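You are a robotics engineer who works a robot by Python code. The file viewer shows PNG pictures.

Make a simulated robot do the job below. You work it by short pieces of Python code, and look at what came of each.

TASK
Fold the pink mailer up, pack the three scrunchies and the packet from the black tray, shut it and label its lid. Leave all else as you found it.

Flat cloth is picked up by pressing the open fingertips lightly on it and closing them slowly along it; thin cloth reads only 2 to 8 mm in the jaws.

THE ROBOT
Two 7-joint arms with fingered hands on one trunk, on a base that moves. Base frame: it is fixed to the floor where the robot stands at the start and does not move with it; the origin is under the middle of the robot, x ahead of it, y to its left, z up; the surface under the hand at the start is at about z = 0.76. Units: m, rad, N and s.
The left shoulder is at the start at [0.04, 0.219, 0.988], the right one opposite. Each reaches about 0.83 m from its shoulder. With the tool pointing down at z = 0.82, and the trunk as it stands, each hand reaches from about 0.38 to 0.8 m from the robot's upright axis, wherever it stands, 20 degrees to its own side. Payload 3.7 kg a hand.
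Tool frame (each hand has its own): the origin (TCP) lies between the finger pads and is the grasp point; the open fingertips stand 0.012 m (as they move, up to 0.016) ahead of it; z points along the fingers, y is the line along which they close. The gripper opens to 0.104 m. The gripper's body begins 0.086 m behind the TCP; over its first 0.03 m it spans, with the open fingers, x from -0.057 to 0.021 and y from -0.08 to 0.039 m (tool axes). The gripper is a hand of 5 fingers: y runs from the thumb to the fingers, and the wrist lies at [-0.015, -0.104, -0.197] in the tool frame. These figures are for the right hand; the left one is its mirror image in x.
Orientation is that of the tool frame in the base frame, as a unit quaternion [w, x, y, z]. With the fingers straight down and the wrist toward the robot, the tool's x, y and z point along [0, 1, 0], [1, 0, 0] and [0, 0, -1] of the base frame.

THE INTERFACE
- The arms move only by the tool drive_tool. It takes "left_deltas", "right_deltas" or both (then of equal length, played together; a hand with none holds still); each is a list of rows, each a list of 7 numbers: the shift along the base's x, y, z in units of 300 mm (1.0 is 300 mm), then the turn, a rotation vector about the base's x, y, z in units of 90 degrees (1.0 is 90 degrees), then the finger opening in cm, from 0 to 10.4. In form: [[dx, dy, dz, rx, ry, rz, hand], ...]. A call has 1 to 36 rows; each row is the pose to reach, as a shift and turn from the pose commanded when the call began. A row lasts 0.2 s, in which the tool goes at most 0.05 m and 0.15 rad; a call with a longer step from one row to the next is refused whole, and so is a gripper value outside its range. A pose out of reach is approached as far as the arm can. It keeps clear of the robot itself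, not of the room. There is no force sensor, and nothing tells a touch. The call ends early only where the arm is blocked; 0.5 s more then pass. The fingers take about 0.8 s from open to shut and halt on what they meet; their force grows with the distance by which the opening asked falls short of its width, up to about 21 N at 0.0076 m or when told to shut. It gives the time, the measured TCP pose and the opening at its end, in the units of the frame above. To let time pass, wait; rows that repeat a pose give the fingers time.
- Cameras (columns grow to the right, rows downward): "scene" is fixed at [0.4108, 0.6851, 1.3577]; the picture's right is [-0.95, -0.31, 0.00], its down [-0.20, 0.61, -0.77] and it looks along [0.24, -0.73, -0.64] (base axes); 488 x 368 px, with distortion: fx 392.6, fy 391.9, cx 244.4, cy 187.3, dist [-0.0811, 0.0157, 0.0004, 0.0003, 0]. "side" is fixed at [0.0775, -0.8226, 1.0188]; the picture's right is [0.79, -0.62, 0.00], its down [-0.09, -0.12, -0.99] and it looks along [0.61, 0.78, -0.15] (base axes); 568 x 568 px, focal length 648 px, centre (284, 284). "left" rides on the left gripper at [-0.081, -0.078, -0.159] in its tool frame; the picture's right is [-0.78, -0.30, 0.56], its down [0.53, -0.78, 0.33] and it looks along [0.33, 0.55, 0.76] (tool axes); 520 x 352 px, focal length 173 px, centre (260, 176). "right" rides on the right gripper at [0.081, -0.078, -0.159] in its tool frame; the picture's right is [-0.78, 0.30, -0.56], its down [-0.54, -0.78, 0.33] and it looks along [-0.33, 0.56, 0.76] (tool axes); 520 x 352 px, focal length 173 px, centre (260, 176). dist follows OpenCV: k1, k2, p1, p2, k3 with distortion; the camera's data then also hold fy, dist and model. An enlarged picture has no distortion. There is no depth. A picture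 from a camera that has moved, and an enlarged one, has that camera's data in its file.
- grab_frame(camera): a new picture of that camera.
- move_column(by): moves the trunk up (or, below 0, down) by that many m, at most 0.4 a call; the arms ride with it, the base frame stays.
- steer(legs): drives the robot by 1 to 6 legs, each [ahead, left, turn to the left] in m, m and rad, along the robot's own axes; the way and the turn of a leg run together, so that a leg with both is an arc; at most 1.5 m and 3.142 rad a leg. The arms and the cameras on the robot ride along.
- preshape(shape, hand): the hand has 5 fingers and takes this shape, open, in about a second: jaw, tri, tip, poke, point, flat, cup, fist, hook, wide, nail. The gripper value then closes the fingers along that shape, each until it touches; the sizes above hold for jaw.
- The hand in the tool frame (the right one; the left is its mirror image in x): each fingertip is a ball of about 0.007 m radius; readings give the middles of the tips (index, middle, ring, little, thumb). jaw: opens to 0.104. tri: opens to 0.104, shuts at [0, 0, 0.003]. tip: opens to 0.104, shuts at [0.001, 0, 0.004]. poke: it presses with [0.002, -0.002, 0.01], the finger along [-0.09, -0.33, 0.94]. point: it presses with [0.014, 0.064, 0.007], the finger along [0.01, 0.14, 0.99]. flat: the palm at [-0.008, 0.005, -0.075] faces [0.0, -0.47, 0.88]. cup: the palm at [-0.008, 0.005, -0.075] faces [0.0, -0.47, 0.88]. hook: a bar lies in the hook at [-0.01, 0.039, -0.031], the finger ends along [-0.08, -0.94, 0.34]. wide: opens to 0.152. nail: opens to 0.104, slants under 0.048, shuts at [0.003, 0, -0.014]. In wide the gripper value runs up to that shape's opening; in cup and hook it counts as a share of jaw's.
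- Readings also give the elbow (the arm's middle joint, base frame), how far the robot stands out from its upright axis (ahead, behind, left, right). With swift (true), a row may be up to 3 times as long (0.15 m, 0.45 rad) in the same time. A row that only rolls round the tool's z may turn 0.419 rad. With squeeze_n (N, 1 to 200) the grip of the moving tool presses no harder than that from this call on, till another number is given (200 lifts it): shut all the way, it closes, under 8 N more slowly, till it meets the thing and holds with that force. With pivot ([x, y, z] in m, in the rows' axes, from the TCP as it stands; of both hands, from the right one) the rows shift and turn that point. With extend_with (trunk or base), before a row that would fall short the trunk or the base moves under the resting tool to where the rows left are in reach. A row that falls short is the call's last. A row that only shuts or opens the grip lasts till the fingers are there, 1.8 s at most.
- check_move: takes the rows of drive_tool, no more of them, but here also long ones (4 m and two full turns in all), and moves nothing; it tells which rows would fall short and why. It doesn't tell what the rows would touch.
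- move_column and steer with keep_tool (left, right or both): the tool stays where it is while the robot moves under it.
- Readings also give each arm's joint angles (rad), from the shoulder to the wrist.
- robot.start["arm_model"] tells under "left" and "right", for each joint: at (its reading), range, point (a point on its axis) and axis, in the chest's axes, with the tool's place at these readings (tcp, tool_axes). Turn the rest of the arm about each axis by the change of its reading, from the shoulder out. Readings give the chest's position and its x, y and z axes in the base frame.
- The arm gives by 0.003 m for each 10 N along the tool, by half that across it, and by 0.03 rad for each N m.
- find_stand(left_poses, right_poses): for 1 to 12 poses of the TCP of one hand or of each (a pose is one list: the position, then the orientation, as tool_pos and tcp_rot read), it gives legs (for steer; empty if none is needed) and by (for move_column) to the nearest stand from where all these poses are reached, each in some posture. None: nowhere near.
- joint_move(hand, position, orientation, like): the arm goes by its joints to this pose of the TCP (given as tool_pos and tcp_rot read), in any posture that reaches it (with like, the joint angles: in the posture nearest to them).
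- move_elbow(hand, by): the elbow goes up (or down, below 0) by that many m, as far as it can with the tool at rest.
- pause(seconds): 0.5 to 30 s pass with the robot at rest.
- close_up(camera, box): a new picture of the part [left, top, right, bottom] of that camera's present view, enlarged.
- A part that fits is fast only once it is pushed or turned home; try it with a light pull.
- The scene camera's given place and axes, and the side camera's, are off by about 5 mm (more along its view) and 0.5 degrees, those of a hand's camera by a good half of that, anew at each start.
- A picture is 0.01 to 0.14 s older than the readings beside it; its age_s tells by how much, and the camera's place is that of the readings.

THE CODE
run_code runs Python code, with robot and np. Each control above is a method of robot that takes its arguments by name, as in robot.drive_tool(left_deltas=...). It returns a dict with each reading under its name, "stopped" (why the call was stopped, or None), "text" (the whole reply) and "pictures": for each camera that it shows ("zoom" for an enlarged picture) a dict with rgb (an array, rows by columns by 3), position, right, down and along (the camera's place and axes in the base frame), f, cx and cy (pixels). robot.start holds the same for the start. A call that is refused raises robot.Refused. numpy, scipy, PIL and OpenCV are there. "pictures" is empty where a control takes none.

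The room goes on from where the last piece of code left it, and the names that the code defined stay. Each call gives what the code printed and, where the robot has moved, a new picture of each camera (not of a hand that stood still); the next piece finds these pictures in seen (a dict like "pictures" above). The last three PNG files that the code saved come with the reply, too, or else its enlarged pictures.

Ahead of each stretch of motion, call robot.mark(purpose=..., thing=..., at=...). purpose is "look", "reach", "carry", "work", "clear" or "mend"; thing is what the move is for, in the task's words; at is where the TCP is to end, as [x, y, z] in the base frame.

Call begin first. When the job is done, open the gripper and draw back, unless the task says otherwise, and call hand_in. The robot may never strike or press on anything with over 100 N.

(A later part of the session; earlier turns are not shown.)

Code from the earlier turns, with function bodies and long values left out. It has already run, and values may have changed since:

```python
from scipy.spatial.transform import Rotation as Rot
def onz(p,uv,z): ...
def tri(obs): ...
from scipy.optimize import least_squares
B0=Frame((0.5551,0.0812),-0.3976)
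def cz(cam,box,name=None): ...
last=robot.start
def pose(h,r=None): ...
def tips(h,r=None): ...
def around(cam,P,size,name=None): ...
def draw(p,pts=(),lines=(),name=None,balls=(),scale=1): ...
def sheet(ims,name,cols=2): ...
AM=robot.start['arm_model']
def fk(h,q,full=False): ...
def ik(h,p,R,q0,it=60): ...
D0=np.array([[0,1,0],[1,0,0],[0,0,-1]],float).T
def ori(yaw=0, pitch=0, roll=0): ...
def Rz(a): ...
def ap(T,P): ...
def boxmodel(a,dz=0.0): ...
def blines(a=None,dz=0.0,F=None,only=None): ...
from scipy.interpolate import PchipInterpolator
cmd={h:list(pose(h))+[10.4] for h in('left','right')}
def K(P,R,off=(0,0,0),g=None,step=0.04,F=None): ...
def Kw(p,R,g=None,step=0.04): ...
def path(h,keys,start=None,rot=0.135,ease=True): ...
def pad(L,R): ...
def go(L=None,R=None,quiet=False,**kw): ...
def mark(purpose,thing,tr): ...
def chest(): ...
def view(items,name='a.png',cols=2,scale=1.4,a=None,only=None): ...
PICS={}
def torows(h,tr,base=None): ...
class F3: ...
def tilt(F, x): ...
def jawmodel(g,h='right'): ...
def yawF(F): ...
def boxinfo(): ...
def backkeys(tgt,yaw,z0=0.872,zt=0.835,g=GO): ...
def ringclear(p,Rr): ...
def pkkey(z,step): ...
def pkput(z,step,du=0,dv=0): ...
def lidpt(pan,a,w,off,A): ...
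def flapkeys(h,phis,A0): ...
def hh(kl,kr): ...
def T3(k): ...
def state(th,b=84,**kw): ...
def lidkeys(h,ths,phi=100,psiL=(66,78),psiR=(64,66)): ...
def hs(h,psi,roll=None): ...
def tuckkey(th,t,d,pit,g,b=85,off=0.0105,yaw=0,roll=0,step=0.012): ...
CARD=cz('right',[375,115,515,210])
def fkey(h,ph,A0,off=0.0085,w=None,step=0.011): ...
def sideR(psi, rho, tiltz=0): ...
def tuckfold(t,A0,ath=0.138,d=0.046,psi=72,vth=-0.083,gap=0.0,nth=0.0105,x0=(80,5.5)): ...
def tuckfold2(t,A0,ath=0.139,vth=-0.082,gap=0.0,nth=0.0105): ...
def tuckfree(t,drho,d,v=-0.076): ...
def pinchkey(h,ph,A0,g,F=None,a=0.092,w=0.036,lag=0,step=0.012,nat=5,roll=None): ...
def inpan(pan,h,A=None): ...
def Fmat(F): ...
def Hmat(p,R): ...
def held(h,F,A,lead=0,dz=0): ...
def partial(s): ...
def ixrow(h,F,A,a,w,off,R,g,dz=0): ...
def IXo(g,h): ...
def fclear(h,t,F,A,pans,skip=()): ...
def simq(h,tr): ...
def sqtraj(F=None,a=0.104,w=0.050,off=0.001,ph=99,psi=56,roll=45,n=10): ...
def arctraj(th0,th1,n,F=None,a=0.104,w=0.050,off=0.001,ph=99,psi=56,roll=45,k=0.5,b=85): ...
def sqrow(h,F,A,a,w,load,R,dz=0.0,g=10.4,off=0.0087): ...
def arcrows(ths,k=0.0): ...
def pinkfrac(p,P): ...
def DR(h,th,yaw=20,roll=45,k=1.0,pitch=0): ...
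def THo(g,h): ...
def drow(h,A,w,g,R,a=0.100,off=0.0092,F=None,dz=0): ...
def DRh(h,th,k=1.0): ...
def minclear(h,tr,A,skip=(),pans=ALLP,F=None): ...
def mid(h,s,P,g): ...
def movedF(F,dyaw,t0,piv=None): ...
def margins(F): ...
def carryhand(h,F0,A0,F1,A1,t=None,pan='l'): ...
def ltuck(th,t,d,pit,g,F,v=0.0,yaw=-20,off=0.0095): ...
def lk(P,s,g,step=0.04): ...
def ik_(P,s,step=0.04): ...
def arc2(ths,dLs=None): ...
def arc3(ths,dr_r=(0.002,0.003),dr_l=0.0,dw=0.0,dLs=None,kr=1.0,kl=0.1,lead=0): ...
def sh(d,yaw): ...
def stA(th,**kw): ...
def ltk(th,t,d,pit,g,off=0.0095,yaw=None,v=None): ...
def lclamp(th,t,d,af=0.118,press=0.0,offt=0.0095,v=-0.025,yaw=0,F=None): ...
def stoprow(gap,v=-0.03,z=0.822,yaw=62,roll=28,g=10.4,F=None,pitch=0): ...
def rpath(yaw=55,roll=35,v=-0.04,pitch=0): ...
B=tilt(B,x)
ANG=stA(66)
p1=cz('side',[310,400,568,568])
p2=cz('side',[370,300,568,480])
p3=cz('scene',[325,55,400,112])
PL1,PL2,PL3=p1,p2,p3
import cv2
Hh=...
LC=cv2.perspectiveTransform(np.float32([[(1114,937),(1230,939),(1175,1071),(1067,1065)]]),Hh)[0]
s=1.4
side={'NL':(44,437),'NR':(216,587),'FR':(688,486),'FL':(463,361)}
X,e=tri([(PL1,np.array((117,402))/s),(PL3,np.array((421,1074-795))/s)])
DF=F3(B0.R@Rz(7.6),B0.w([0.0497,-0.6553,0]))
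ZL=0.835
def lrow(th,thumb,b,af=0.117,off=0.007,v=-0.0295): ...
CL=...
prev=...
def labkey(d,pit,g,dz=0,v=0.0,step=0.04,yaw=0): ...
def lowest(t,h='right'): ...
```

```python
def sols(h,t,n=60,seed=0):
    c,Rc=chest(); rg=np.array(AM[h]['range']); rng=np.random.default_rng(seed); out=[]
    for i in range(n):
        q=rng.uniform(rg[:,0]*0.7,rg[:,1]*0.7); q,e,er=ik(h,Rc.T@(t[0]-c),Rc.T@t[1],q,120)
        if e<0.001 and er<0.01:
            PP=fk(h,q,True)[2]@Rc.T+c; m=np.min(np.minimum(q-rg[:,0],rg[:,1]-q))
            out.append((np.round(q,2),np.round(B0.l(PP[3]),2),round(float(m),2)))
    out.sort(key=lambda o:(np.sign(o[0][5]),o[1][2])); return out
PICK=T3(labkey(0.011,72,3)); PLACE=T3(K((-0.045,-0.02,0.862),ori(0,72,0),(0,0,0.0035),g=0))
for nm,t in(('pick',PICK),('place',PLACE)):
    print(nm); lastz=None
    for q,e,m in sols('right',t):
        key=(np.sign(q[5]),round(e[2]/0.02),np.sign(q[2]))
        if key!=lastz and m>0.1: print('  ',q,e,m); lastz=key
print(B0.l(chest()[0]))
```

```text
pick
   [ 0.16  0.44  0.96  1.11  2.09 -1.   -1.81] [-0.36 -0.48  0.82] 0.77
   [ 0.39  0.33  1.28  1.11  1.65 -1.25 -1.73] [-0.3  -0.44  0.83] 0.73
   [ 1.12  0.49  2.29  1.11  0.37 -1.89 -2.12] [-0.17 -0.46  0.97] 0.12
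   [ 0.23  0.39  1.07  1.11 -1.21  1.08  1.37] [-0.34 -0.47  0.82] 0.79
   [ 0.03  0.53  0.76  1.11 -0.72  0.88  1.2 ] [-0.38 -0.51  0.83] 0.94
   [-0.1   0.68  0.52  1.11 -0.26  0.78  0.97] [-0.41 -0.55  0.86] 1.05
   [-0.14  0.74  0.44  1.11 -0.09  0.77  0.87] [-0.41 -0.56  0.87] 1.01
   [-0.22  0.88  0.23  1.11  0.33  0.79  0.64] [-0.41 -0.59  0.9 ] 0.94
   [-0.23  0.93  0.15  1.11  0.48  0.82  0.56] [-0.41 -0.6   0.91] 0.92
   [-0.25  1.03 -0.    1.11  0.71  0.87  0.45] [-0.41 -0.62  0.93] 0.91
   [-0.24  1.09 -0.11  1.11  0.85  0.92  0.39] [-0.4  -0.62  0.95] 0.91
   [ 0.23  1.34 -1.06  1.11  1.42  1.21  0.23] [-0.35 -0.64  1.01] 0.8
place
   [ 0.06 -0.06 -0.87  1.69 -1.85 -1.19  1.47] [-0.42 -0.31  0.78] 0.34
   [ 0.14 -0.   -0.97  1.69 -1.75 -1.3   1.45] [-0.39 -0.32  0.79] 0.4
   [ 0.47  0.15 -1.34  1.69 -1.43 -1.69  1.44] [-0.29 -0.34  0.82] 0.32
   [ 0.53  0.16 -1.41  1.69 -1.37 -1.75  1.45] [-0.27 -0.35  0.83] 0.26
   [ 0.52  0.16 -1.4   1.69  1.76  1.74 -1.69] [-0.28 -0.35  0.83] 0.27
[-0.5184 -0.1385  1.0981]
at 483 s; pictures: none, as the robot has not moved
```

```python
def lrow2(th,pit,g,b,af=0.117,off=0.007,v=-0.0295):
    A=dict(ANG,b=b,l=th+90-b); Pf=ap(boxmodel(A)['l'][0],[0.150+af,v,-off])
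    return T3(K(Pf,ori(-1,pit,0),(0,g/200+0.0072,0.0025),g=g)),A
CL=[lrow2(66.6,39,5.0,93),lrow2(68.3,31.5,5.35,93),lrow2(71.5,24,5.7,92.5),lrow2(76,19,5.7,92),lrow2(80.5,15.5,5.7,91.2),lrow2(84.5,12,5.7,90.5),lrow2(87.7,9,5.7,90),lrow2(90,7,5.7,89.6),lrow2(91.2,6,5.7,89.5)]
L=[k for k,A in CL]
print([fclear('left',k,B,A,['f'])['f'] for k,A in CL],[round(float(Rot.from_matrix(b_[1]@a_[1].T).magnitude()),3) for a_,b_ in zip([cmd['left']]+L,L)])
p,Rq,g=cmd['right']
Rr=[[p+B.R@np.array(d),Rq,g] for d in((0,0,0),(0,0,0),(0.003,-0.002,0.001),(0.009,-0.008,0.005),(0.014,-0.014,0.010))]
mark('work','lid of the pink mailer',L)
ok=go(L=L,R=Rr); ANG=dict(CL[-1][1],t=90,dR=93,dL=89)
print(last['left_fingertips']); print(B.l(tips('left')))
view([('scene',(-0.0,0.0,0.82),150),('side',(-0.0,-0.08,0.82),200),('left',(-0.03,-0.02,0.83),400),('right',(-0.0,-0.06,0.83),400)],a=ANG,only=['l','f','oR','oL'])
```

```text
[(3.7, 'th'), (10.8, 'th'), (18.4, 'th'), (21.4, 'th'), (22.6, 'th'), (23.7, 'th'), (24.4, 'th'), (24.6, 'th'), (24.7, 'ix')] [0.13, 0.131, 0.131, 0.087, 0.061, 0.061, 0.052, 0.035, 0.017]
  >> left joints allow a turn about the tool's z of: [0.873, -1.92]
  >> right joints allow a turn about the tool's z of: [2.618, -1.047]
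left tcp [-0.0746 -0.0327  0.8419] err mm [ 1.6 -3.9  3.1] rot [-0.001 -0.008 -0.001] w 0.0554 q [ 1.52  0.39 -1.77  2.05  0.66 -1.26  1.48] elb [-0.29  0.26  1.08]
right tcp [ 0.0675 -0.1056  0.8339] err mm [-1.2 -1.1 -0.2] rot [0.003 0.001 0.006] w 0.0964 q [ 1.15  0.77 -1.19  1.36  1.82 -0.99 -0.11] elb [-0.1  -0.47  1.01]
[[-0.0057, 0.0356, 0.0042], [0.0106, 0.0346, 0.0039], [0.028, 0.0336, -0.0001], [0.0421, 0.032, -0.0126], [-0.0007, -0.0359, 0.0032]]
[[-0.0389 -0.0391  0.8417]
 [-0.0396 -0.0228  0.8419]
 [-0.0407 -0.0054  0.8457]
 [-0.0434  0.0088  0.858 ]
 [-0.1099 -0.0328  0.8347]]
at 487 s; pictures: scene, right, left, side, a.png
```

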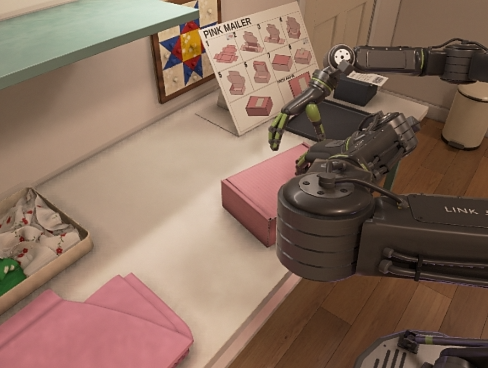

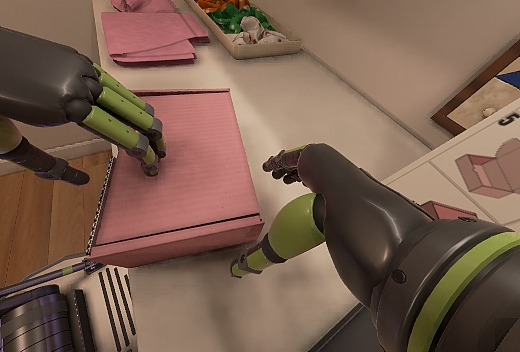

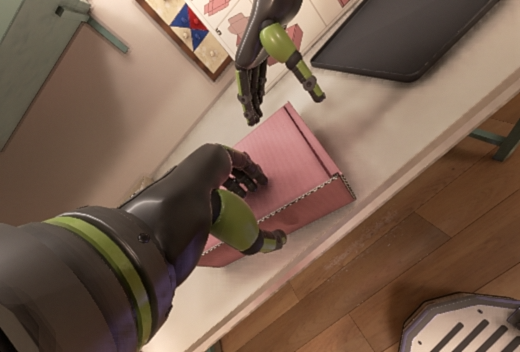

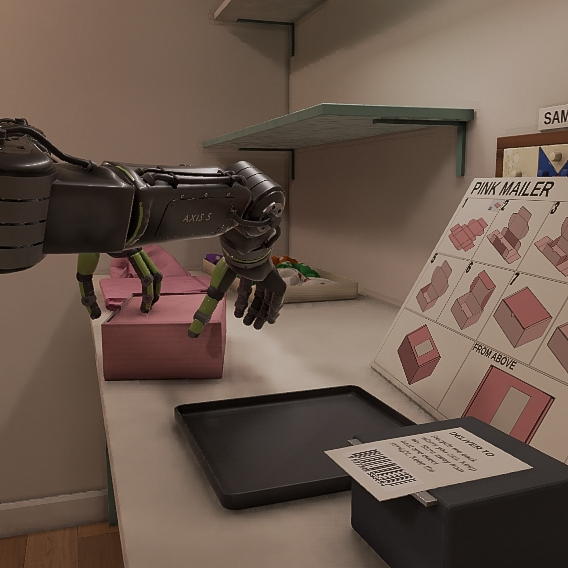

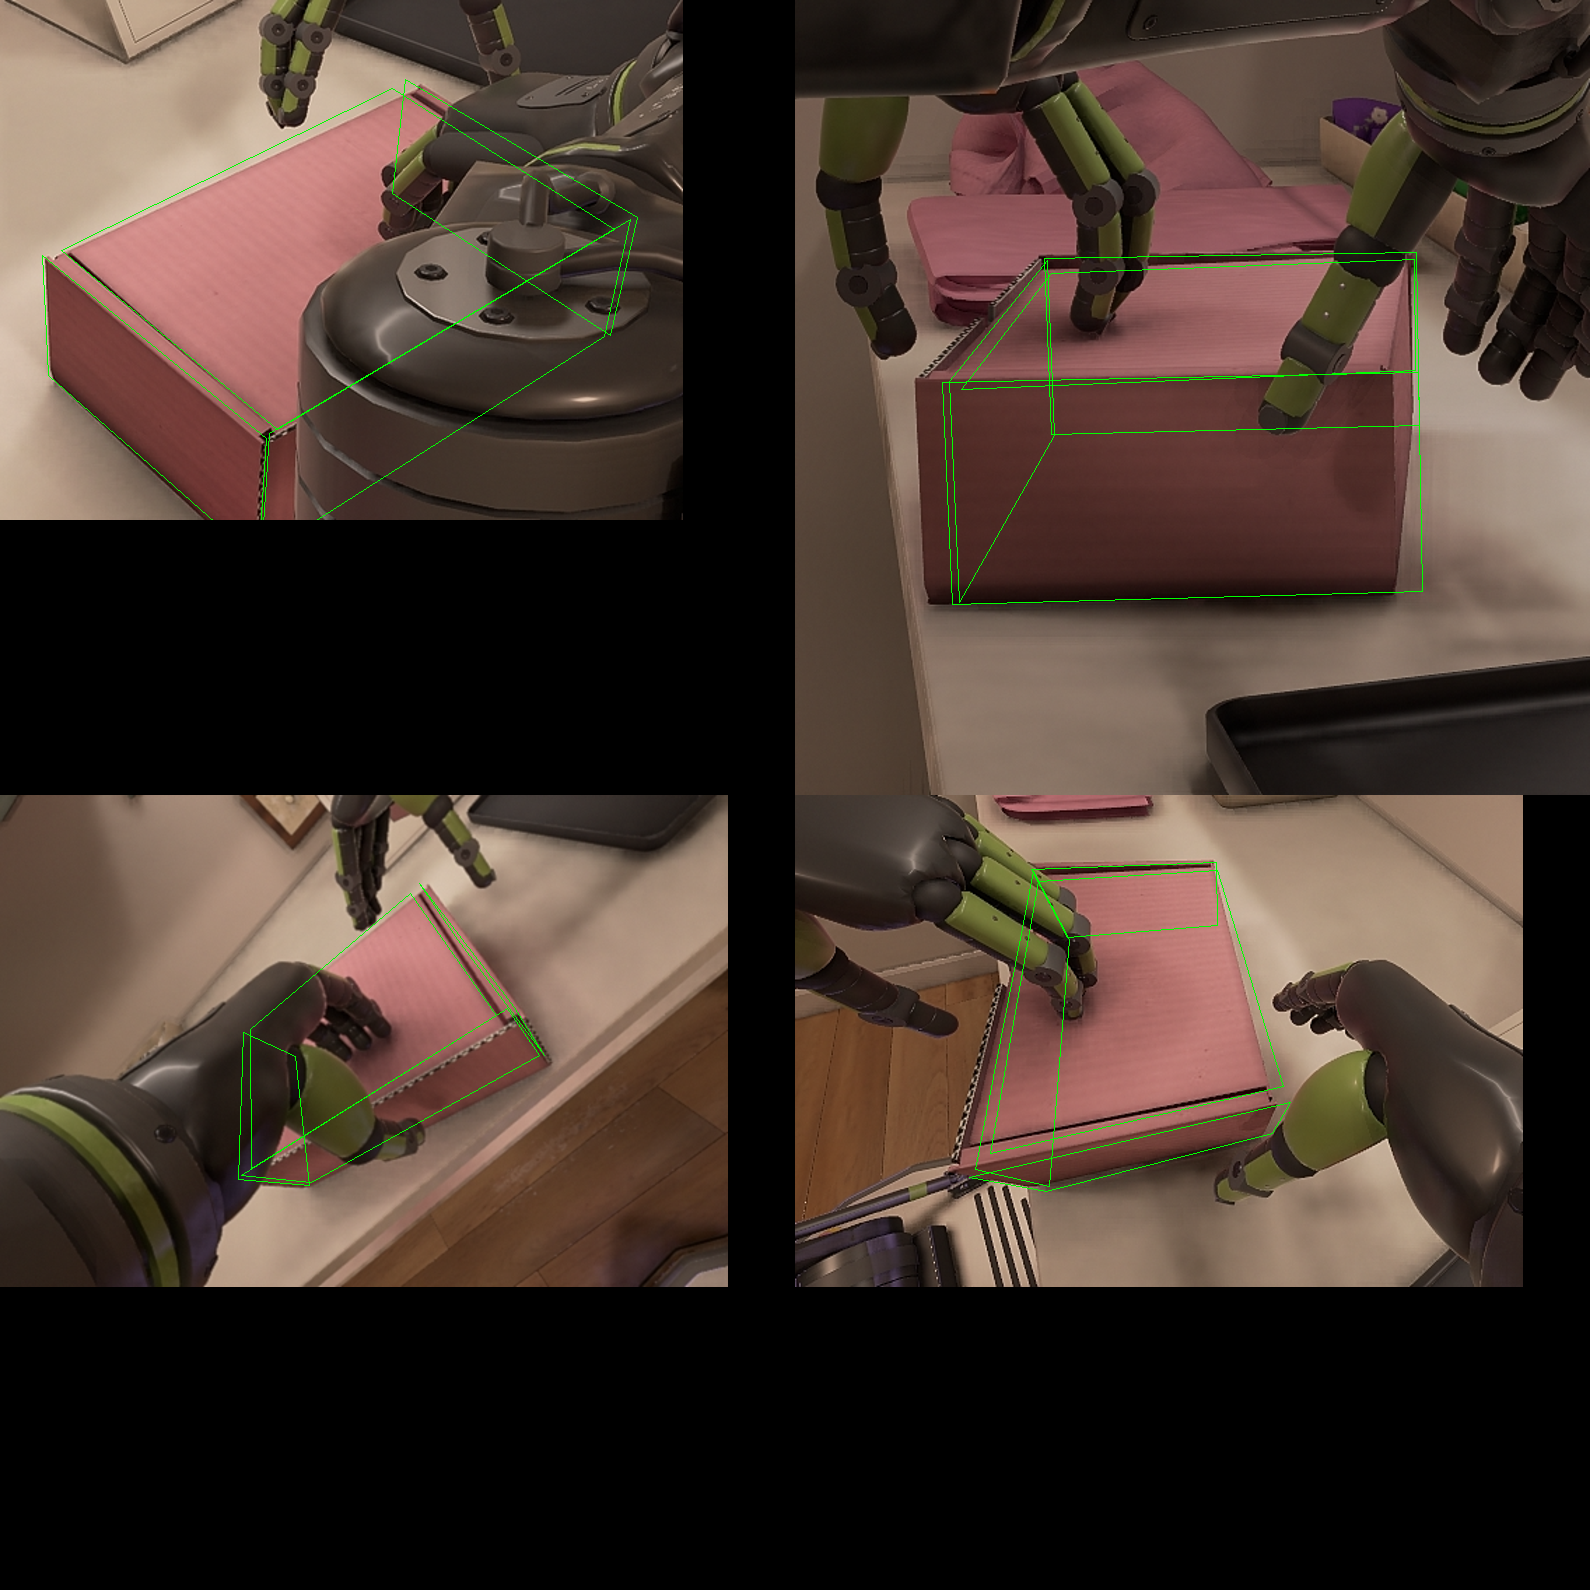

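```python
B=tilt(B,[-0.005,0,0,0,0,-1.0]); ANG.update(b=91,l=89.5)
c,Rc=chest(); q0=np.array(last['right_joint angles'])
PREP=T3(labkey(-0.035,72,3.2,dz=0.002))
def fkpath(h,q0,q1,t1,n,g0,g1,lift=0.0):
    c,Rc=chest(); out=[]; pA,RA=fk(h,q0); pB,RB=fk(h,q1)
    e0=cmd[h][0]-(Rc@pA+c); e1=t1[0]-(Rc@pB+c); w0=Rot.from_matrix(cmd[h][1]@(Rc@RA).T).as_rotvec(); w1=Rot.from_matrix(t1[1]@(Rc@RB).T).as_rotvec()
    w=np.ones(n); w[0]=w[-1]=0.5; ss=np.cumsum(w)/w.sum()
    for s in ss:
        p,R=fk(h,q0+(q1-q0)*s); out.append([Rc@p+c+e0*(1-s)+e1*s+[0,0,lift*np.sin(np.pi*s)],Rot.from_rotvec(w0*(1-s)+w1*s).as_matrix()@Rc@R,float(g0+(g1-g0)*s)])
    return out
for qi in([-0.25,1.03,0,1.2,0.71,0.87,0.45],[0.0,1.25,-0.6,1.2,1.2,1.1,0.25],[0.23,1.34,-1.06,1.2,1.42,1.21,0.23]):
    q1,e,er=ik('right',Rc.T@(PREP[0]-c),Rc.T@PREP[1],qi,100)
    Rr=fkpath('right',q0,q1,PREP,19,10.4,3.2)
    print(np.round(q1,2),[np.round(B0.l(t[0]),2).tolist() for t in Rr[::2]])
    print('  step',round(max(np.linalg.norm(b_[0]-a_[0]) for a_,b_ in zip(Rr,Rr[1:])),3),round(max(Rot.from_matrix(b_[1]@a_[1].T).magnitude() for a_,b_ in zip(Rr,Rr[1:])),3),'low',min(lowest(t)[0] for t in Rr),'box',[c_[1] for c_ in minclear('right',Rr[:5],ANG)])
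    Q,E=simq('right',Rr); print('  q6',np.round(Q[:,5],2),'q5',np.round(Q[:,4],2),np.round(Q[-1],2),round(E,4))
    r=robot.check_move(right_deltas=torows('right',Rr)); print('  ',r['text'].split('\n')[0])
```

```text
[-0.51  1.04  0.16  1.23  0.78  0.92  0.4 ] [[0.06, -0.18, 0.83], [0.1, -0.21, 0.8], [0.13, -0.26, 0.77], [0.15, -0.33, 0.75], [0.15, -0.4, 0.74], [0.14, -0.48, 0.74], [0.12, -0.55, 0.75], [0.08, -0.61, 0.78], [0.04, -0.65, 0.81], [0.01, -0.66, 0.84]]
  step 0.04 0.133 low -55 box [23.2, 24.4, 32.5, 51.3, 76.6]
  q6 [-0.92 -0.79 -0.66 -0.53 -0.4  -0.26 -0.12 -0.09 -0.06  0.    0.09  0.19  0.3   0.42  0.54  0.66  0.79  0.91  0.96] q5 [1.79 1.77 1.74 1.71 1.68 1.65 1.57 1.31 1.13 1.05 1.02 1.01 1.   0.99 0.98 0.96 0.94 0.91 0.9 ] [-0.53  1.1   0.09  1.23  0.9   0.96  0.35] 0.0001
   every row is in reach
[-0.3   1.39 -0.58  1.23  1.4   1.26  0.2 ] [[0.06, -0.18, 0.82], [0.09, -0.23, 0.78], [0.11, -0.29, 0.75], [0.13, -0.36, 0.72], [0.13, -0.44, 0.71], [0.11, -0.51, 0.71], [0.09, -0.58, 0.73], [0.06, -0.62, 0.76], [0.03, -0.65, 0.81], [0.01, -0.66, 0.84]]
  step 0.04 0.134 low -83 box [26.5, 34.3, 47.7, 69.6, 99.7]
  q6 [-0.92 -0.79 -0.66 -0.53 -0.4  -0.27 -0.14  0.    0.14  0.27  0.4   0.53  0.65  0.78  0.91  1.04  1.16  1.28  1.34] q5 [1.8  1.78 1.76 1.74 1.72 1.71 1.68 1.66 1.7  1.69 1.67 1.65 1.64 1.62 1.6  1.58 1.56 1.53 1.51] [ 0.06  1.44 -1.06  1.23  1.51  1.34  0.19] 0.0001
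   every row is in reach
[ 0.09  1.44 -1.09  1.23  1.52  1.35  0.19] [[0.06, -0.19, 0.82], [0.09, -0.23, 0.79], [0.12, -0.28, 0.75], [0.13, -0.35, 0.73], [0.13, -0.42, 0.72], [0.12, -0.49, 0.72], [0.1, -0.56, 0.74], [0.07, -0.61, 0.77], [0.04, -0.64, 0.81], [0.01, -0.66, 0.84]]
  step 0.037 0.128 low -74 box [26.9, 35.2, 48.7, 70.0, 98.4]
  q6 [-0.92 -0.8  -0.67 -0.55 -0.42 -0.3  -0.17 -0.05 -0.05  0.04  0.15  0.28  0.41  0.54  0.68  0.81  0.95  1.1   1.17] q5 [1.79 1.77 1.74 1.71 1.69 1.66 1.62 1.46 1.35 1.3  1.29 1.28 1.27 1.27 1.26 1.26 1.26 1.27 1.27] [-0.46  1.31 -0.3   1.23  1.27  1.17  0.23] 0.0001
   every row is in reach
at 491 s; pictures: scene, side
```

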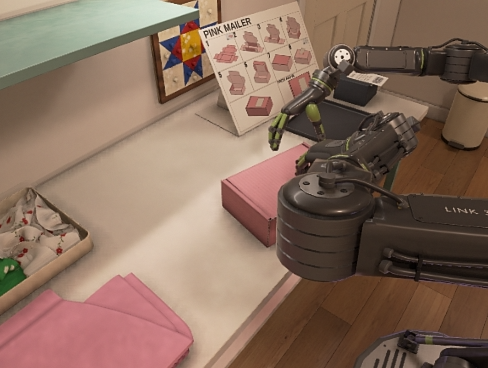

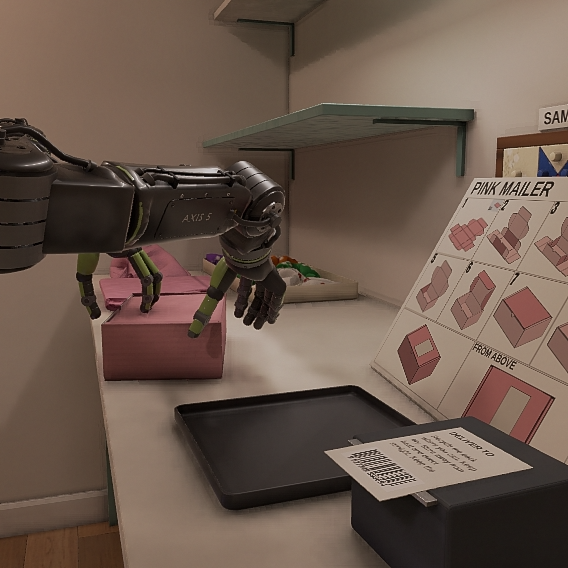

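```python
def wristpath(h,q0,q1,t1,via,n,g0,g1):
    c,Rc=chest(); pA,RA=fk(h,q0); pB,RB=fk(h,q1)
    w0=Rot.from_matrix(cmd[h][1]@(Rc@RA).T).as_rotvec(); w1=Rot.from_matrix(t1[1]@(Rc@RB).T).as_rotvec()
    P=np.array([cmd[h][0]]+via+[t1[0]]); T=np.r_[0,np.cumsum(np.linalg.norm(np.diff(P,axis=0),axis=1))]; fp=PchipInterpolator(T/T[-1],P)
    w=np.ones(n); w[0]=w[-1]=0.5; ss=np.cumsum(w)/w.sum(); out=[]; x=q0[[0,1,3]].copy(); QQ=[]
    for s in ss:
        q=q0+(q1-q0)*s; p=fp(s)
        def f(x):
            qq=q.copy(); qq[[0,1,3]]=x; return Rc@fk(h,qq)[0]+c-p
        x=least_squares(f,x).x; q[[0,1,3]]=x; QQ.append(q)
        out.append([p,Rot.from_rotvec(w0*(1-s)+w1*s).as_matrix()@Rc@fk(h,q)[1],float(g0+(g1-g0)*s)])
    return out,np.array(QQ)
DISP=np.array([DF.w([u,v,z]) for u in np.linspace(0.0,0.15,16) for v in np.linspace(-0.058,0.058,13) for z in(np.linspace(0.77,0.835,5) if u>0.025 else [0.835]) if (u>0.025 or abs(v)<0.04)])
def dclear(t):
    m=jawmodel(t[2],'right'); W=m[0]@t[1].T+t[0]; return round(float((np.linalg.norm(W[:,None]-DISP[None],axis=2)-m[1][:,None]).min())*1000)
for qi in([-0.25,1.03,0,1.2,0.71,0.87,0.45],[0.0,1.25,-0.6,1.2,1.2,1.1,0.25]):
    q1,e,er=ik('right',Rc.T@(PREP[0]-c),Rc.T@PREP[1],qi,100)
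    Rr,QQ=wristpath('right',q0,q1,PREP,[B0.w(p) for p in((0.055,-0.26,0.862),(0.035,-0.42,0.868),(0.0,-0.58,0.853))],17,10.4,3.2)
    print(np.round(q1,2),'step',round(max(np.linalg.norm(b_[0]-a_[0]) for a_,b_ in zip(Rr,Rr[1:])),3),round(max(Rot.from_matrix(b_[1]@a_[1].T).magnitude() for a_,b_ in zip(Rr,Rr[1:])),3),'low',min(lowest(t)[0] for t in Rr),'box',[c_[1] for c_ in minclear('right',Rr[:5],ANG)],'disp',[dclear(t) for t in Rr[-6:]])
    Q,E=simq('right',Rr); print('  q6',np.round(Q[:,5],2),'q5',np.round(Q[:,4],2),'q3',np.round(Q[:,2],2),np.round(Q[-1],2),round(E,4))
    r=robot.check_move(right_deltas=torows('right',Rr)); print('  ',r['text'])
    if qi[2]==0: RA_=Rr
    else: RB_=Rr
```

```text
[-0.51  1.04  0.16  1.23  0.78  0.92  0.4 ] step 0.032 0.385 low 44 box [25.2, 42.4, 54.2, 74.4, 99.8] disp [82, 60, 42, 33, 30, 26]
  q6 [-0.91 -0.77 -0.63 -0.49 -0.36 -0.24 -0.15 -0.08 -0.05 -0.17 -0.51 -0.29 -0.36 -0.46 -0.59 -0.74 -0.84] q5 [1.79 1.74 1.69 1.63 1.56 1.46 1.32 1.2  1.55 1.83 1.7  2.53 2.85 2.81 2.74 2.68 2.59] q3 [-1.17 -1.13 -1.11 -1.1  -1.1  -1.11 -1.11 -1.12 -1.07 -1.07 -0.99 -1.86 -2.39 -2.52 -2.52 -2.48 -2.46] [ 2.86  2.42 -2.46  1.23  2.59 -0.84 -1.97] 0.0001
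   every row is in reach
right fingertips at the last pose, as now bent (base frame): [[0.34, -0.522, 0.888], [0.339, -0.539, 0.89], [0.333, -0.554, 0.895], [0.313, -0.565, 0.904], [0.282, -0.537, 0.785]]
[-0.3   1.39 -0.58  1.23  1.4   1.26  0.2 ] step 0.032 0.218 low 56 box [25.2, 42.6, 54.8, 75.8, 102.2] disp [71, 56, 41, 27, 21, 16]
  q6 [-0.91 -0.78 -0.63 -0.49 -0.34 -0.2  -0.06  0.07  0.18  0.28  0.35  0.39  0.41  0.45  0.7   0.82  0.84] q5 [1.79 1.76 1.73 1.71 1.69 1.65 1.57 1.71 1.62 1.54 1.44 1.29 1.04 0.71 0.94 0.8  0.54] q3 [-1.17 -1.13 -1.09 -1.07 -1.07 -1.07 -1.09 -1.12 -1.15 -1.18 -1.22 -1.23 -1.18 -1.06 -1.34 -1.32 -1.24] [ 0.5   1.67 -1.24  1.23  0.54  0.84  0.53] 0.0001
   every row is in reach
right fingertips at the last pose, as now bent (base frame): [[0.353, -0.5, 0.863], [0.358, -0.515, 0.87], [0.36, -0.529, 0.88], [0.35, -0.54, 0.899], [0.266, -0.559, 0.807]]
at 494 s; pictures: scene, side
```

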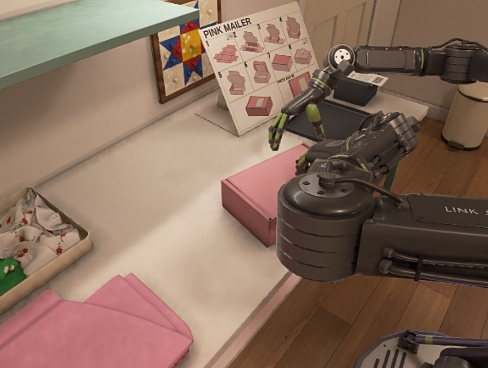

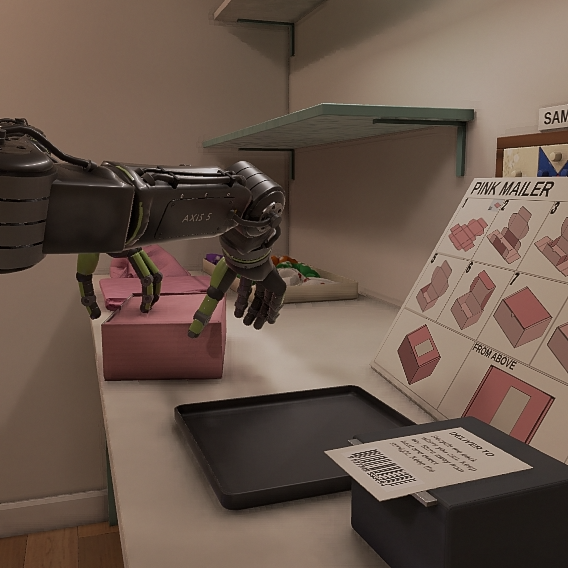

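```python
def wristpath(h,q0,q1,t1,via,n,g0,g1):
    c,Rc=chest(); pA,RA=fk(h,q0); pB,RB=fk(h,q1)
    w0=Rot.from_matrix(cmd[h][1]@(Rc@RA).T).as_rotvec(); w1=Rot.from_matrix(t1[1]@(Rc@RB).T).as_rotvec()
    P=np.array([cmd[h][0]]+via+[t1[0]]); T=np.r_[0,np.cumsum(np.linalg.norm(np.diff(P,axis=0),axis=1))]; fp=PchipInterpolator(T/T[-1],P)
    w=np.ones(n); w[0]=w[-1]=0.5; ss=np.cumsum(w)/w.sum(); out=[]; QQ=[]; W=np.array([1,1,1,1,4,4,2.])
    for s in ss:
        qi=q0+(q1-q0)*s; p=fp(s)
        q=least_squares(lambda x:np.r_[300*(Rc@fk(h,x)[0]+c-p),W*(x-qi)],qi).x; QQ.append(q)
        out.append([p,Rot.from_rotvec(w0*(1-s)+w1*s).as_matrix()@Rc@fk(h,q)[1],float(g0+(g1-g0)*s)])
    out[-1]=list(t1); return out,np.array(QQ)
PATHS=[]
for qi in([-0.25,1.03,0,1.2,0.71,0.87,0.45],[0.0,1.25,-0.6,1.2,1.2,1.1,0.25],[0.23,1.34,-1.06,1.2,1.42,1.21,0.23]):
    q1,e,er=ik('right',Rc.T@(PREP[0]-c),Rc.T@PREP[1],qi,100)
    Rr,QQ=wristpath('right',q0,q1,PREP,[B0.w(p) for p in((0.055,-0.26,0.858),(0.035,-0.42,0.862),(0.0,-0.58,0.850))],17,10.4,3.2)
    print(np.round(q1,2),'step',round(max(np.linalg.norm(b_[0]-a_[0]) for a_,b_ in zip(Rr,Rr[1:])),3),round(max(Rot.from_matrix(b_[1]@a_[1].T).magnitude() for a_,b_ in zip(Rr,Rr[1:])),3),'low',min(lowest(t)[0] for t in Rr),'box',[c_[1] for c_ in minclear('right',Rr[:5],ANG)],'disp',[dclear(t) for t in Rr[-6:]])
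    Q,E=simq('right',Rr); print('  q6',np.round(Q[:,5],2),'q5',np.round(Q[:,4],2),'q3',np.round(Q[:,2],2),np.round(Q[-1],2),round(E,4))
    PATHS.append(Rr)
```

```text
[-0.51  1.04  0.16  1.23  0.78  0.92  0.4 ] step 0.032 1.097 low 36 box [25.2, 41.7, 53.0, 73.6, 99.2] disp [49, 42, 38, 37, 32, 29]
  q6 [-0.91 -0.78 -0.63 -0.49 -0.36 -0.25 -0.15 -0.08 -0.01  0.11  1.21  1.32  1.41  1.45  1.45  1.43  1.41] q5 [1.79 1.76 1.71 1.66 1.58 1.47 1.33 1.21 1.34 1.11 1.88 1.88 1.86 1.82 1.75 1.66 1.6 ] q3 [-1.17 -1.13 -1.11 -1.09 -1.1  -1.11 -1.11 -1.11 -0.94 -0.76 -1.66 -1.67 -1.67 -1.67 -1.67 -1.66 -1.65] [ 0.56  1.45 -1.65  1.23  1.6   1.41  0.19] 0.0001
[-0.3   1.39 -0.58  1.23  1.4   1.26  0.2 ] step 0.032 0.213 low 36 box [25.3, 42.1, 53.9, 75.2, 101.8] disp [64, 52, 36, 29, 29, 29]
  q6 [-0.91 -0.77 -0.63 -0.48 -0.34 -0.19 -0.06  0.07  0.19  0.31  0.42  0.53  0.66  0.8   0.97  1.24  1.39] q5 [1.8  1.78 1.76 1.74 1.71 1.67 1.58 1.7  1.62 1.55 1.48 1.42 1.36 1.32 1.31 1.44 1.58] q3 [-1.17 -1.12 -1.09 -1.07 -1.06 -1.07 -1.09 -1.12 -1.15 -1.19 -1.23 -1.28 -1.32 -1.37 -1.41 -1.48 -1.49] [ 0.43  1.45 -1.49  1.23  1.58  1.39  0.19] 0.0001
[ 0.09  1.44 -1.09  1.23  1.52  1.35  0.19] step 0.032 0.148 low 36 box [25.1, 41.6, 53.2, 74.6, 101.5] disp [60, 47, 34, 31, 30, 29]
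  q6 [-0.92 -0.78 -0.64 -0.5  -0.35 -0.2  -0.05  0.11  0.25  0.4   0.54  0.68  0.82  0.96  1.12  1.3   1.39] q5 [1.79 1.77 1.74 1.72 1.7  1.67 1.55 1.73 1.68 1.65 1.61 1.58 1.55 1.52 1.52 1.55 1.58] q3 [-1.17 -1.13 -1.1  -1.08 -1.07 -1.07 -1.1  -1.12 -1.16 -1.21 -1.26 -1.32 -1.37 -1.41 -1.45 -1.47 -1.47] [ 0.41  1.45 -1.47  1.23  1.58  1.39  0.19] 0.0001
at 494 s; pictures: none, as the robot has not moved
```

```python
Rr,QQ=wristpath('right',q0,q1,PREP,[B0.w(p) for p in((0.055,-0.26,0.858),(0.035,-0.42,0.862),(0.0,-0.58,0.850))],18,10.4,3.2)
def lpress(u,v,z,yaw=-30,pitch=-18,g=1.0,step=0.04): return K((u,v,z),ori(yaw,pitch,0),(-0.006,g/200+0.0072,0.0037),g=g,step=step)
WAIT=lpress(0.043,0.015,0.905)
L=path('left',[Kw(cmd['left'][0]+[0,0,0.018],cmd['left'][1],g=5.7,step=0.012),dict(WAIT,step=0.025)])
Q,E=simq('left',L+[T3(lpress(0.043,-0.025,0.848))]); print(np.round(Q[-2],2),np.round(Q[-1],2),E,len(L))
Lp,Rp,n=pad(L,Rr); print(min(hh(a_,b_)[0] for a_,b_ in zip(Lp,Rp)))
r=robot.check_move(left_deltas=torows('left',Lp),right_deltas=torows('right',Rp)); print(r['text'].split('\n')[0])
if r['text'].startswith('every row'):
    mark('reach','label',Rr)
    ok=go(L=L,R=Rr)
    print(DF.l(tips('right')))
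    ims=[]
    p=around('scene',B.w((0,0,0.82)),130); PICS[0]=p; ims.append(draw(p,lines=blines(ANG,only=['l','f','oR','oL']),scale=1.4))
    p=around('side',B.w((0,-0.05,0.82)),190); PICS[1]=p; ims.append(draw(p,lines=blines(ANG,only=['l','f','oR','oL']),scale=1.4))
    p=around('left',B.w((0,0,0.83)),330); PICS[2]=p; ims.append(draw(p,lines=blines(ANG,only=['l','f','oR','oL']),scale=1.4))
    LAB=np.array([[0,0.0378,ZL],[0,-0.0378,ZL],[0.115,-0.0378,ZL],[0.115,0.0378,ZL],[0,0.0378,ZL]])
    p=around('right',DF.w((0.02,0,ZL)),260); PICS[3]=p; ims.append(draw(p,lines=[DF.w(LAB)],scale=1.4))
    sheet(ims,'a.png',2)
```

```text
[ 1.66  0.15 -1.61  1.07  1.65 -1.26  0.01] [ 1.57  0.08 -1.65  1.07  1.58 -1.17  0.09] 3.8003818784552897e-06 7
123
every row is in reach
  >> left joints allow a turn about the tool's z of: [0.698, -1.745]
  >> right joints allow a turn about the tool's z of: [1.745, -3.316]
left tcp [0.0383 0.0218 0.9112] err mm [ 1.3 -3.6 -1.1] rot [-0.001  0.003 -0.002] w 0.0101 q [ 1.66  0.14 -1.6   1.06  1.66 -1.26  0.01] elb [-0.25  0.19  1.12]
right tcp [ 0.1299 -0.5838  0.8384] err mm [-2.6 -0.2  0.3] rot [-0.    -0.004  0.002] w 0.0311 q [ 0.43  1.46 -1.5   1.25  1.58  1.4   0.19] elb [-0.23 -0.64  1.05]
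[[-0.0302  0.0063  0.8593]
 [-0.0297 -0.0098  0.8584]
 [-0.0333 -0.0264  0.8611]
 [-0.0444 -0.0422  0.8672]
 [-0.0454  0.0006  0.8139]]
at 500 s; pictures: scene, right, left, side, a.png
```

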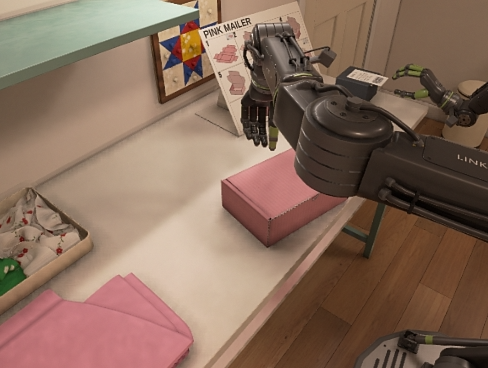

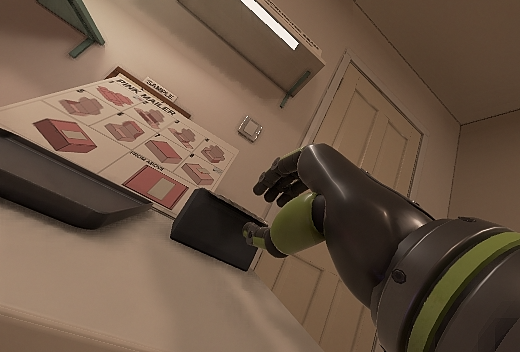

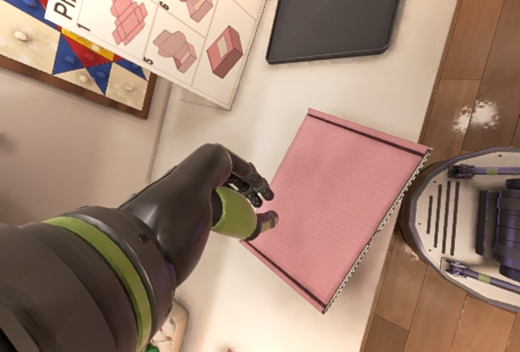

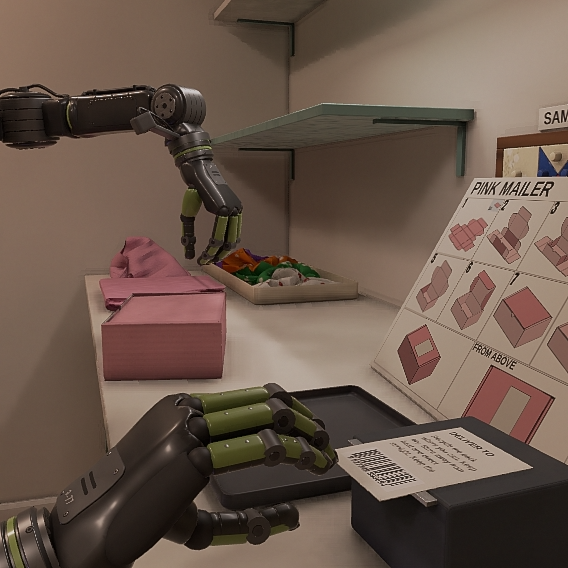

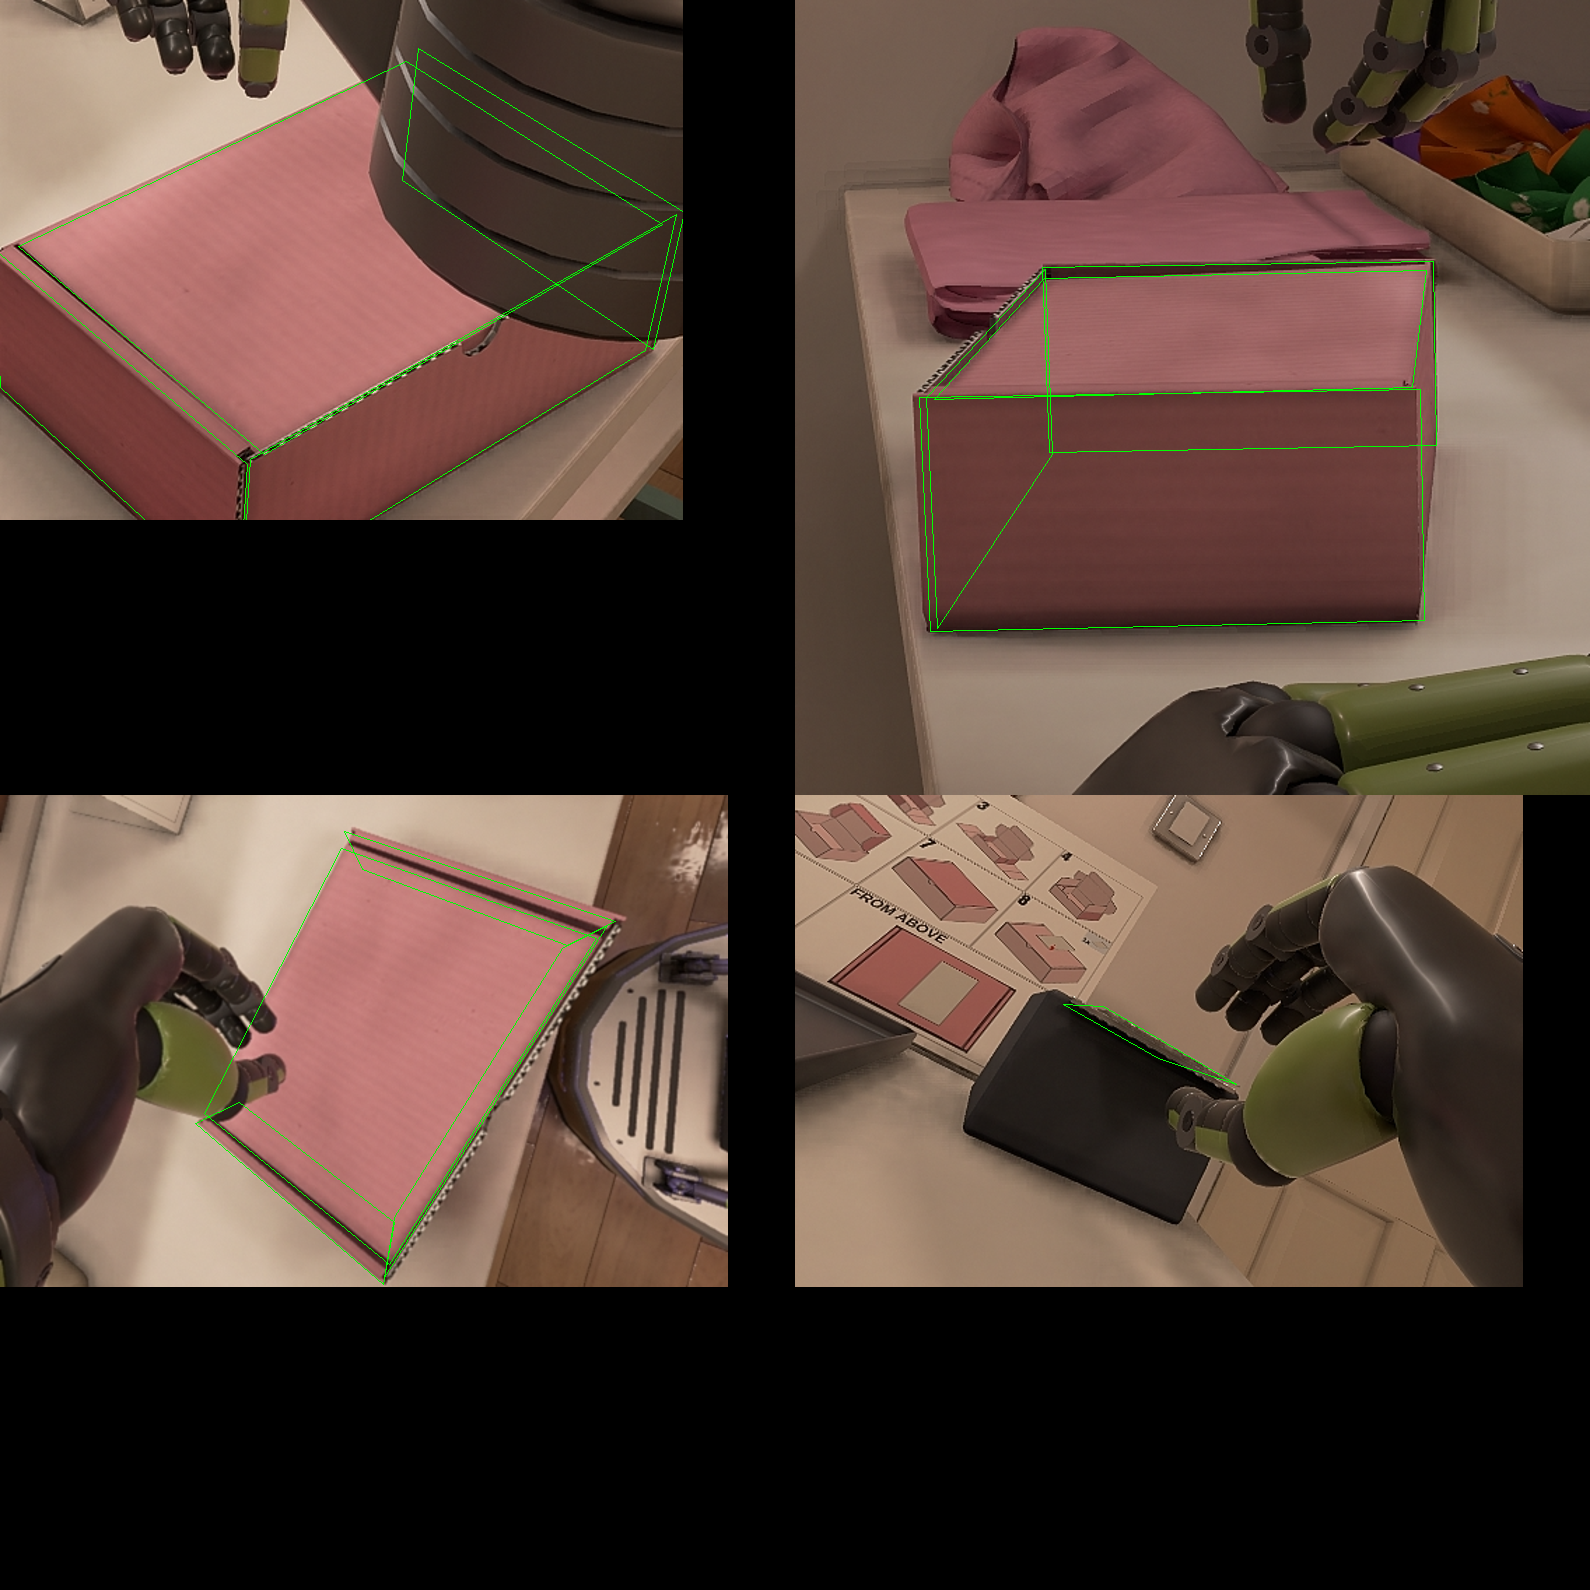

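```python
pr=around('right',DF.w((0.0,0,ZL)),110); ps=around('side',DF.w((0.0,0,ZL)),150)
sheet([draw(pr,lines=[DF.w(LAB)],scale=1.6),draw(ps,lines=[DF.w(LAB)],balls=[(t,0.007) for t in tips('right')],scale=1.4)],'a.png',2)
print(B0.l(pose('right')[0]),np.round(1000*(pose('right')[0]-cmd['right'][0])@DF.R,1))
```

```text
[ 0.0091 -0.6601  0.8384] [-2.6  0.6  0.3]
at 500 s; pictures: a.png
```

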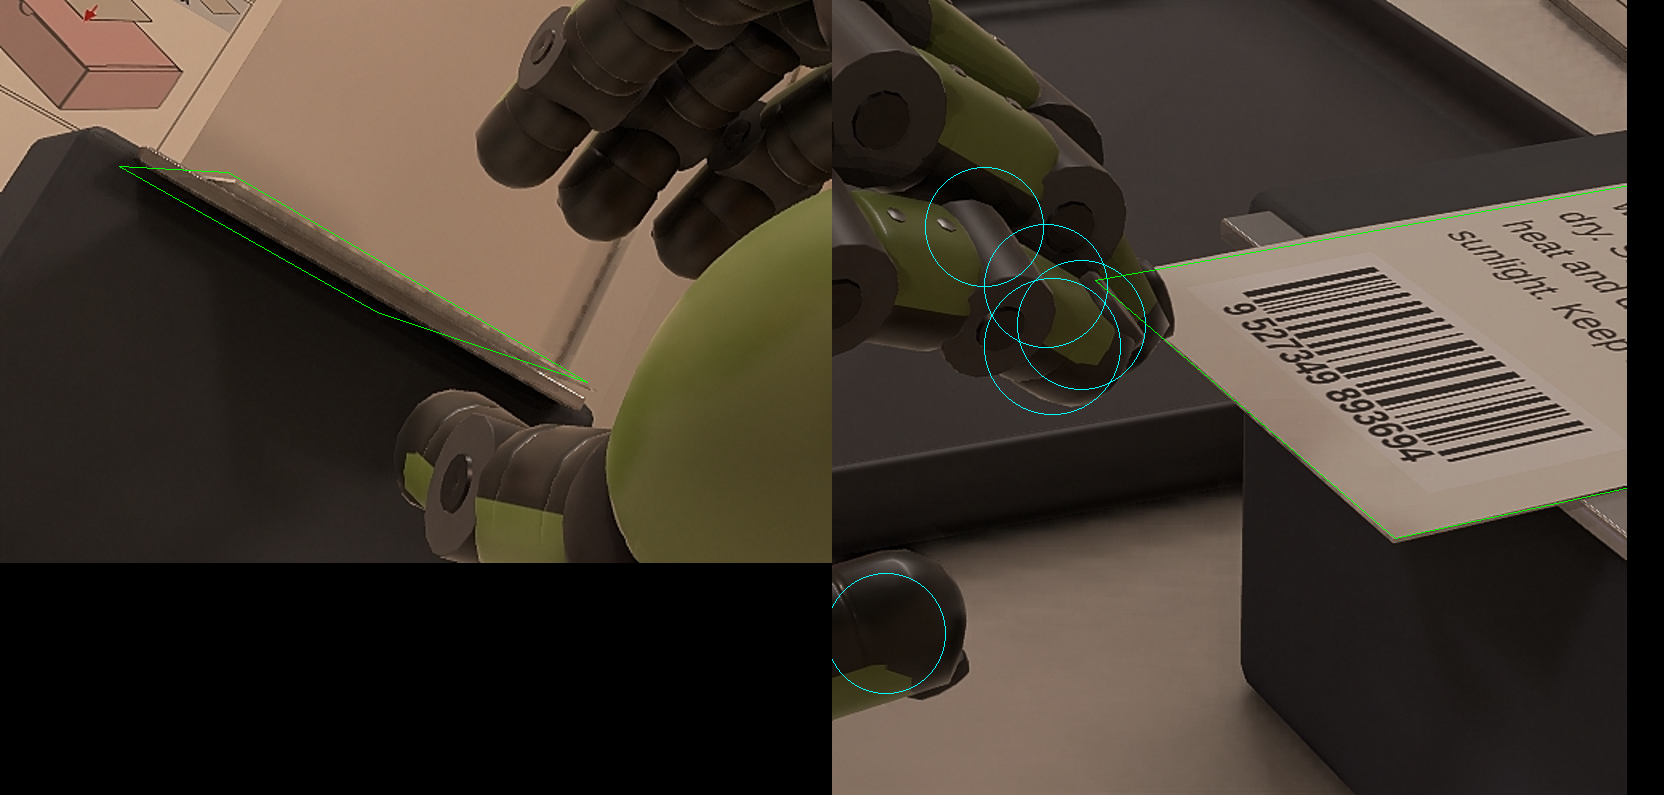

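```python
Rr=path('right',[labkey(0.0125,72,2.2,dz=-0.0003,v=0.004,step=0.014)])
Rr=Rr+[[Rr[-1][0],Rr[-1][1],0.0]]
mark('reach','label',Rr)
ok=go(R=Rr,squeeze_n=15)
print(last['right_fingertips']); print(DF.l(tips('right')))
pr=around('right',DF.w((0.0,0,ZL)),130); ps=around('side',DF.w((0.04,0,ZL)),280)
sheet([draw(pr,lines=[DF.w(LAB)],scale=1.5),draw(ps,lines=[DF.w(LAB)],scale=1.4)],'a.png',2)
```

```text
>> right joints allow a turn about the tool's z of: [1.571, -4.014]
left tcp [0.0383 0.0234 0.9124] err mm [ 1.3 -2.   0.1] rot [-0.001  0.003 -0.002] w 0.0101 q [ 1.66  0.15 -1.6   1.06  1.66 -1.26  0.01] elb [-0.25  0.19  1.12]
right tcp [ 0.1735 -0.5642  0.8384] err mm [-2.7  0.5  2.6] rot [ 0.002 -0.003 -0.001] w 0.0003 q [ 0.61  1.38 -1.57  1.15  1.57  1.29  0.2 ] elb [-0.21 -0.63  1.03]
[[0.0062, 0.0041, 0.0041], [-0.0112, 0.0044, 0.0044], [-0.0273, 0.0034, 0.0006], [-0.0426, 0.003, -0.0118], [-0.0001, -0.0091, 0.0026]]
[[ 0.0119  0.0116  0.8411]
 [ 0.0123 -0.0058  0.8412]
 [ 0.0083 -0.0219  0.8414]
 [-0.0036 -0.0372  0.8448]
 [ 0.0064  0.0053  0.8289]]
at 503 s; pictures: scene, right, side, a.png
```

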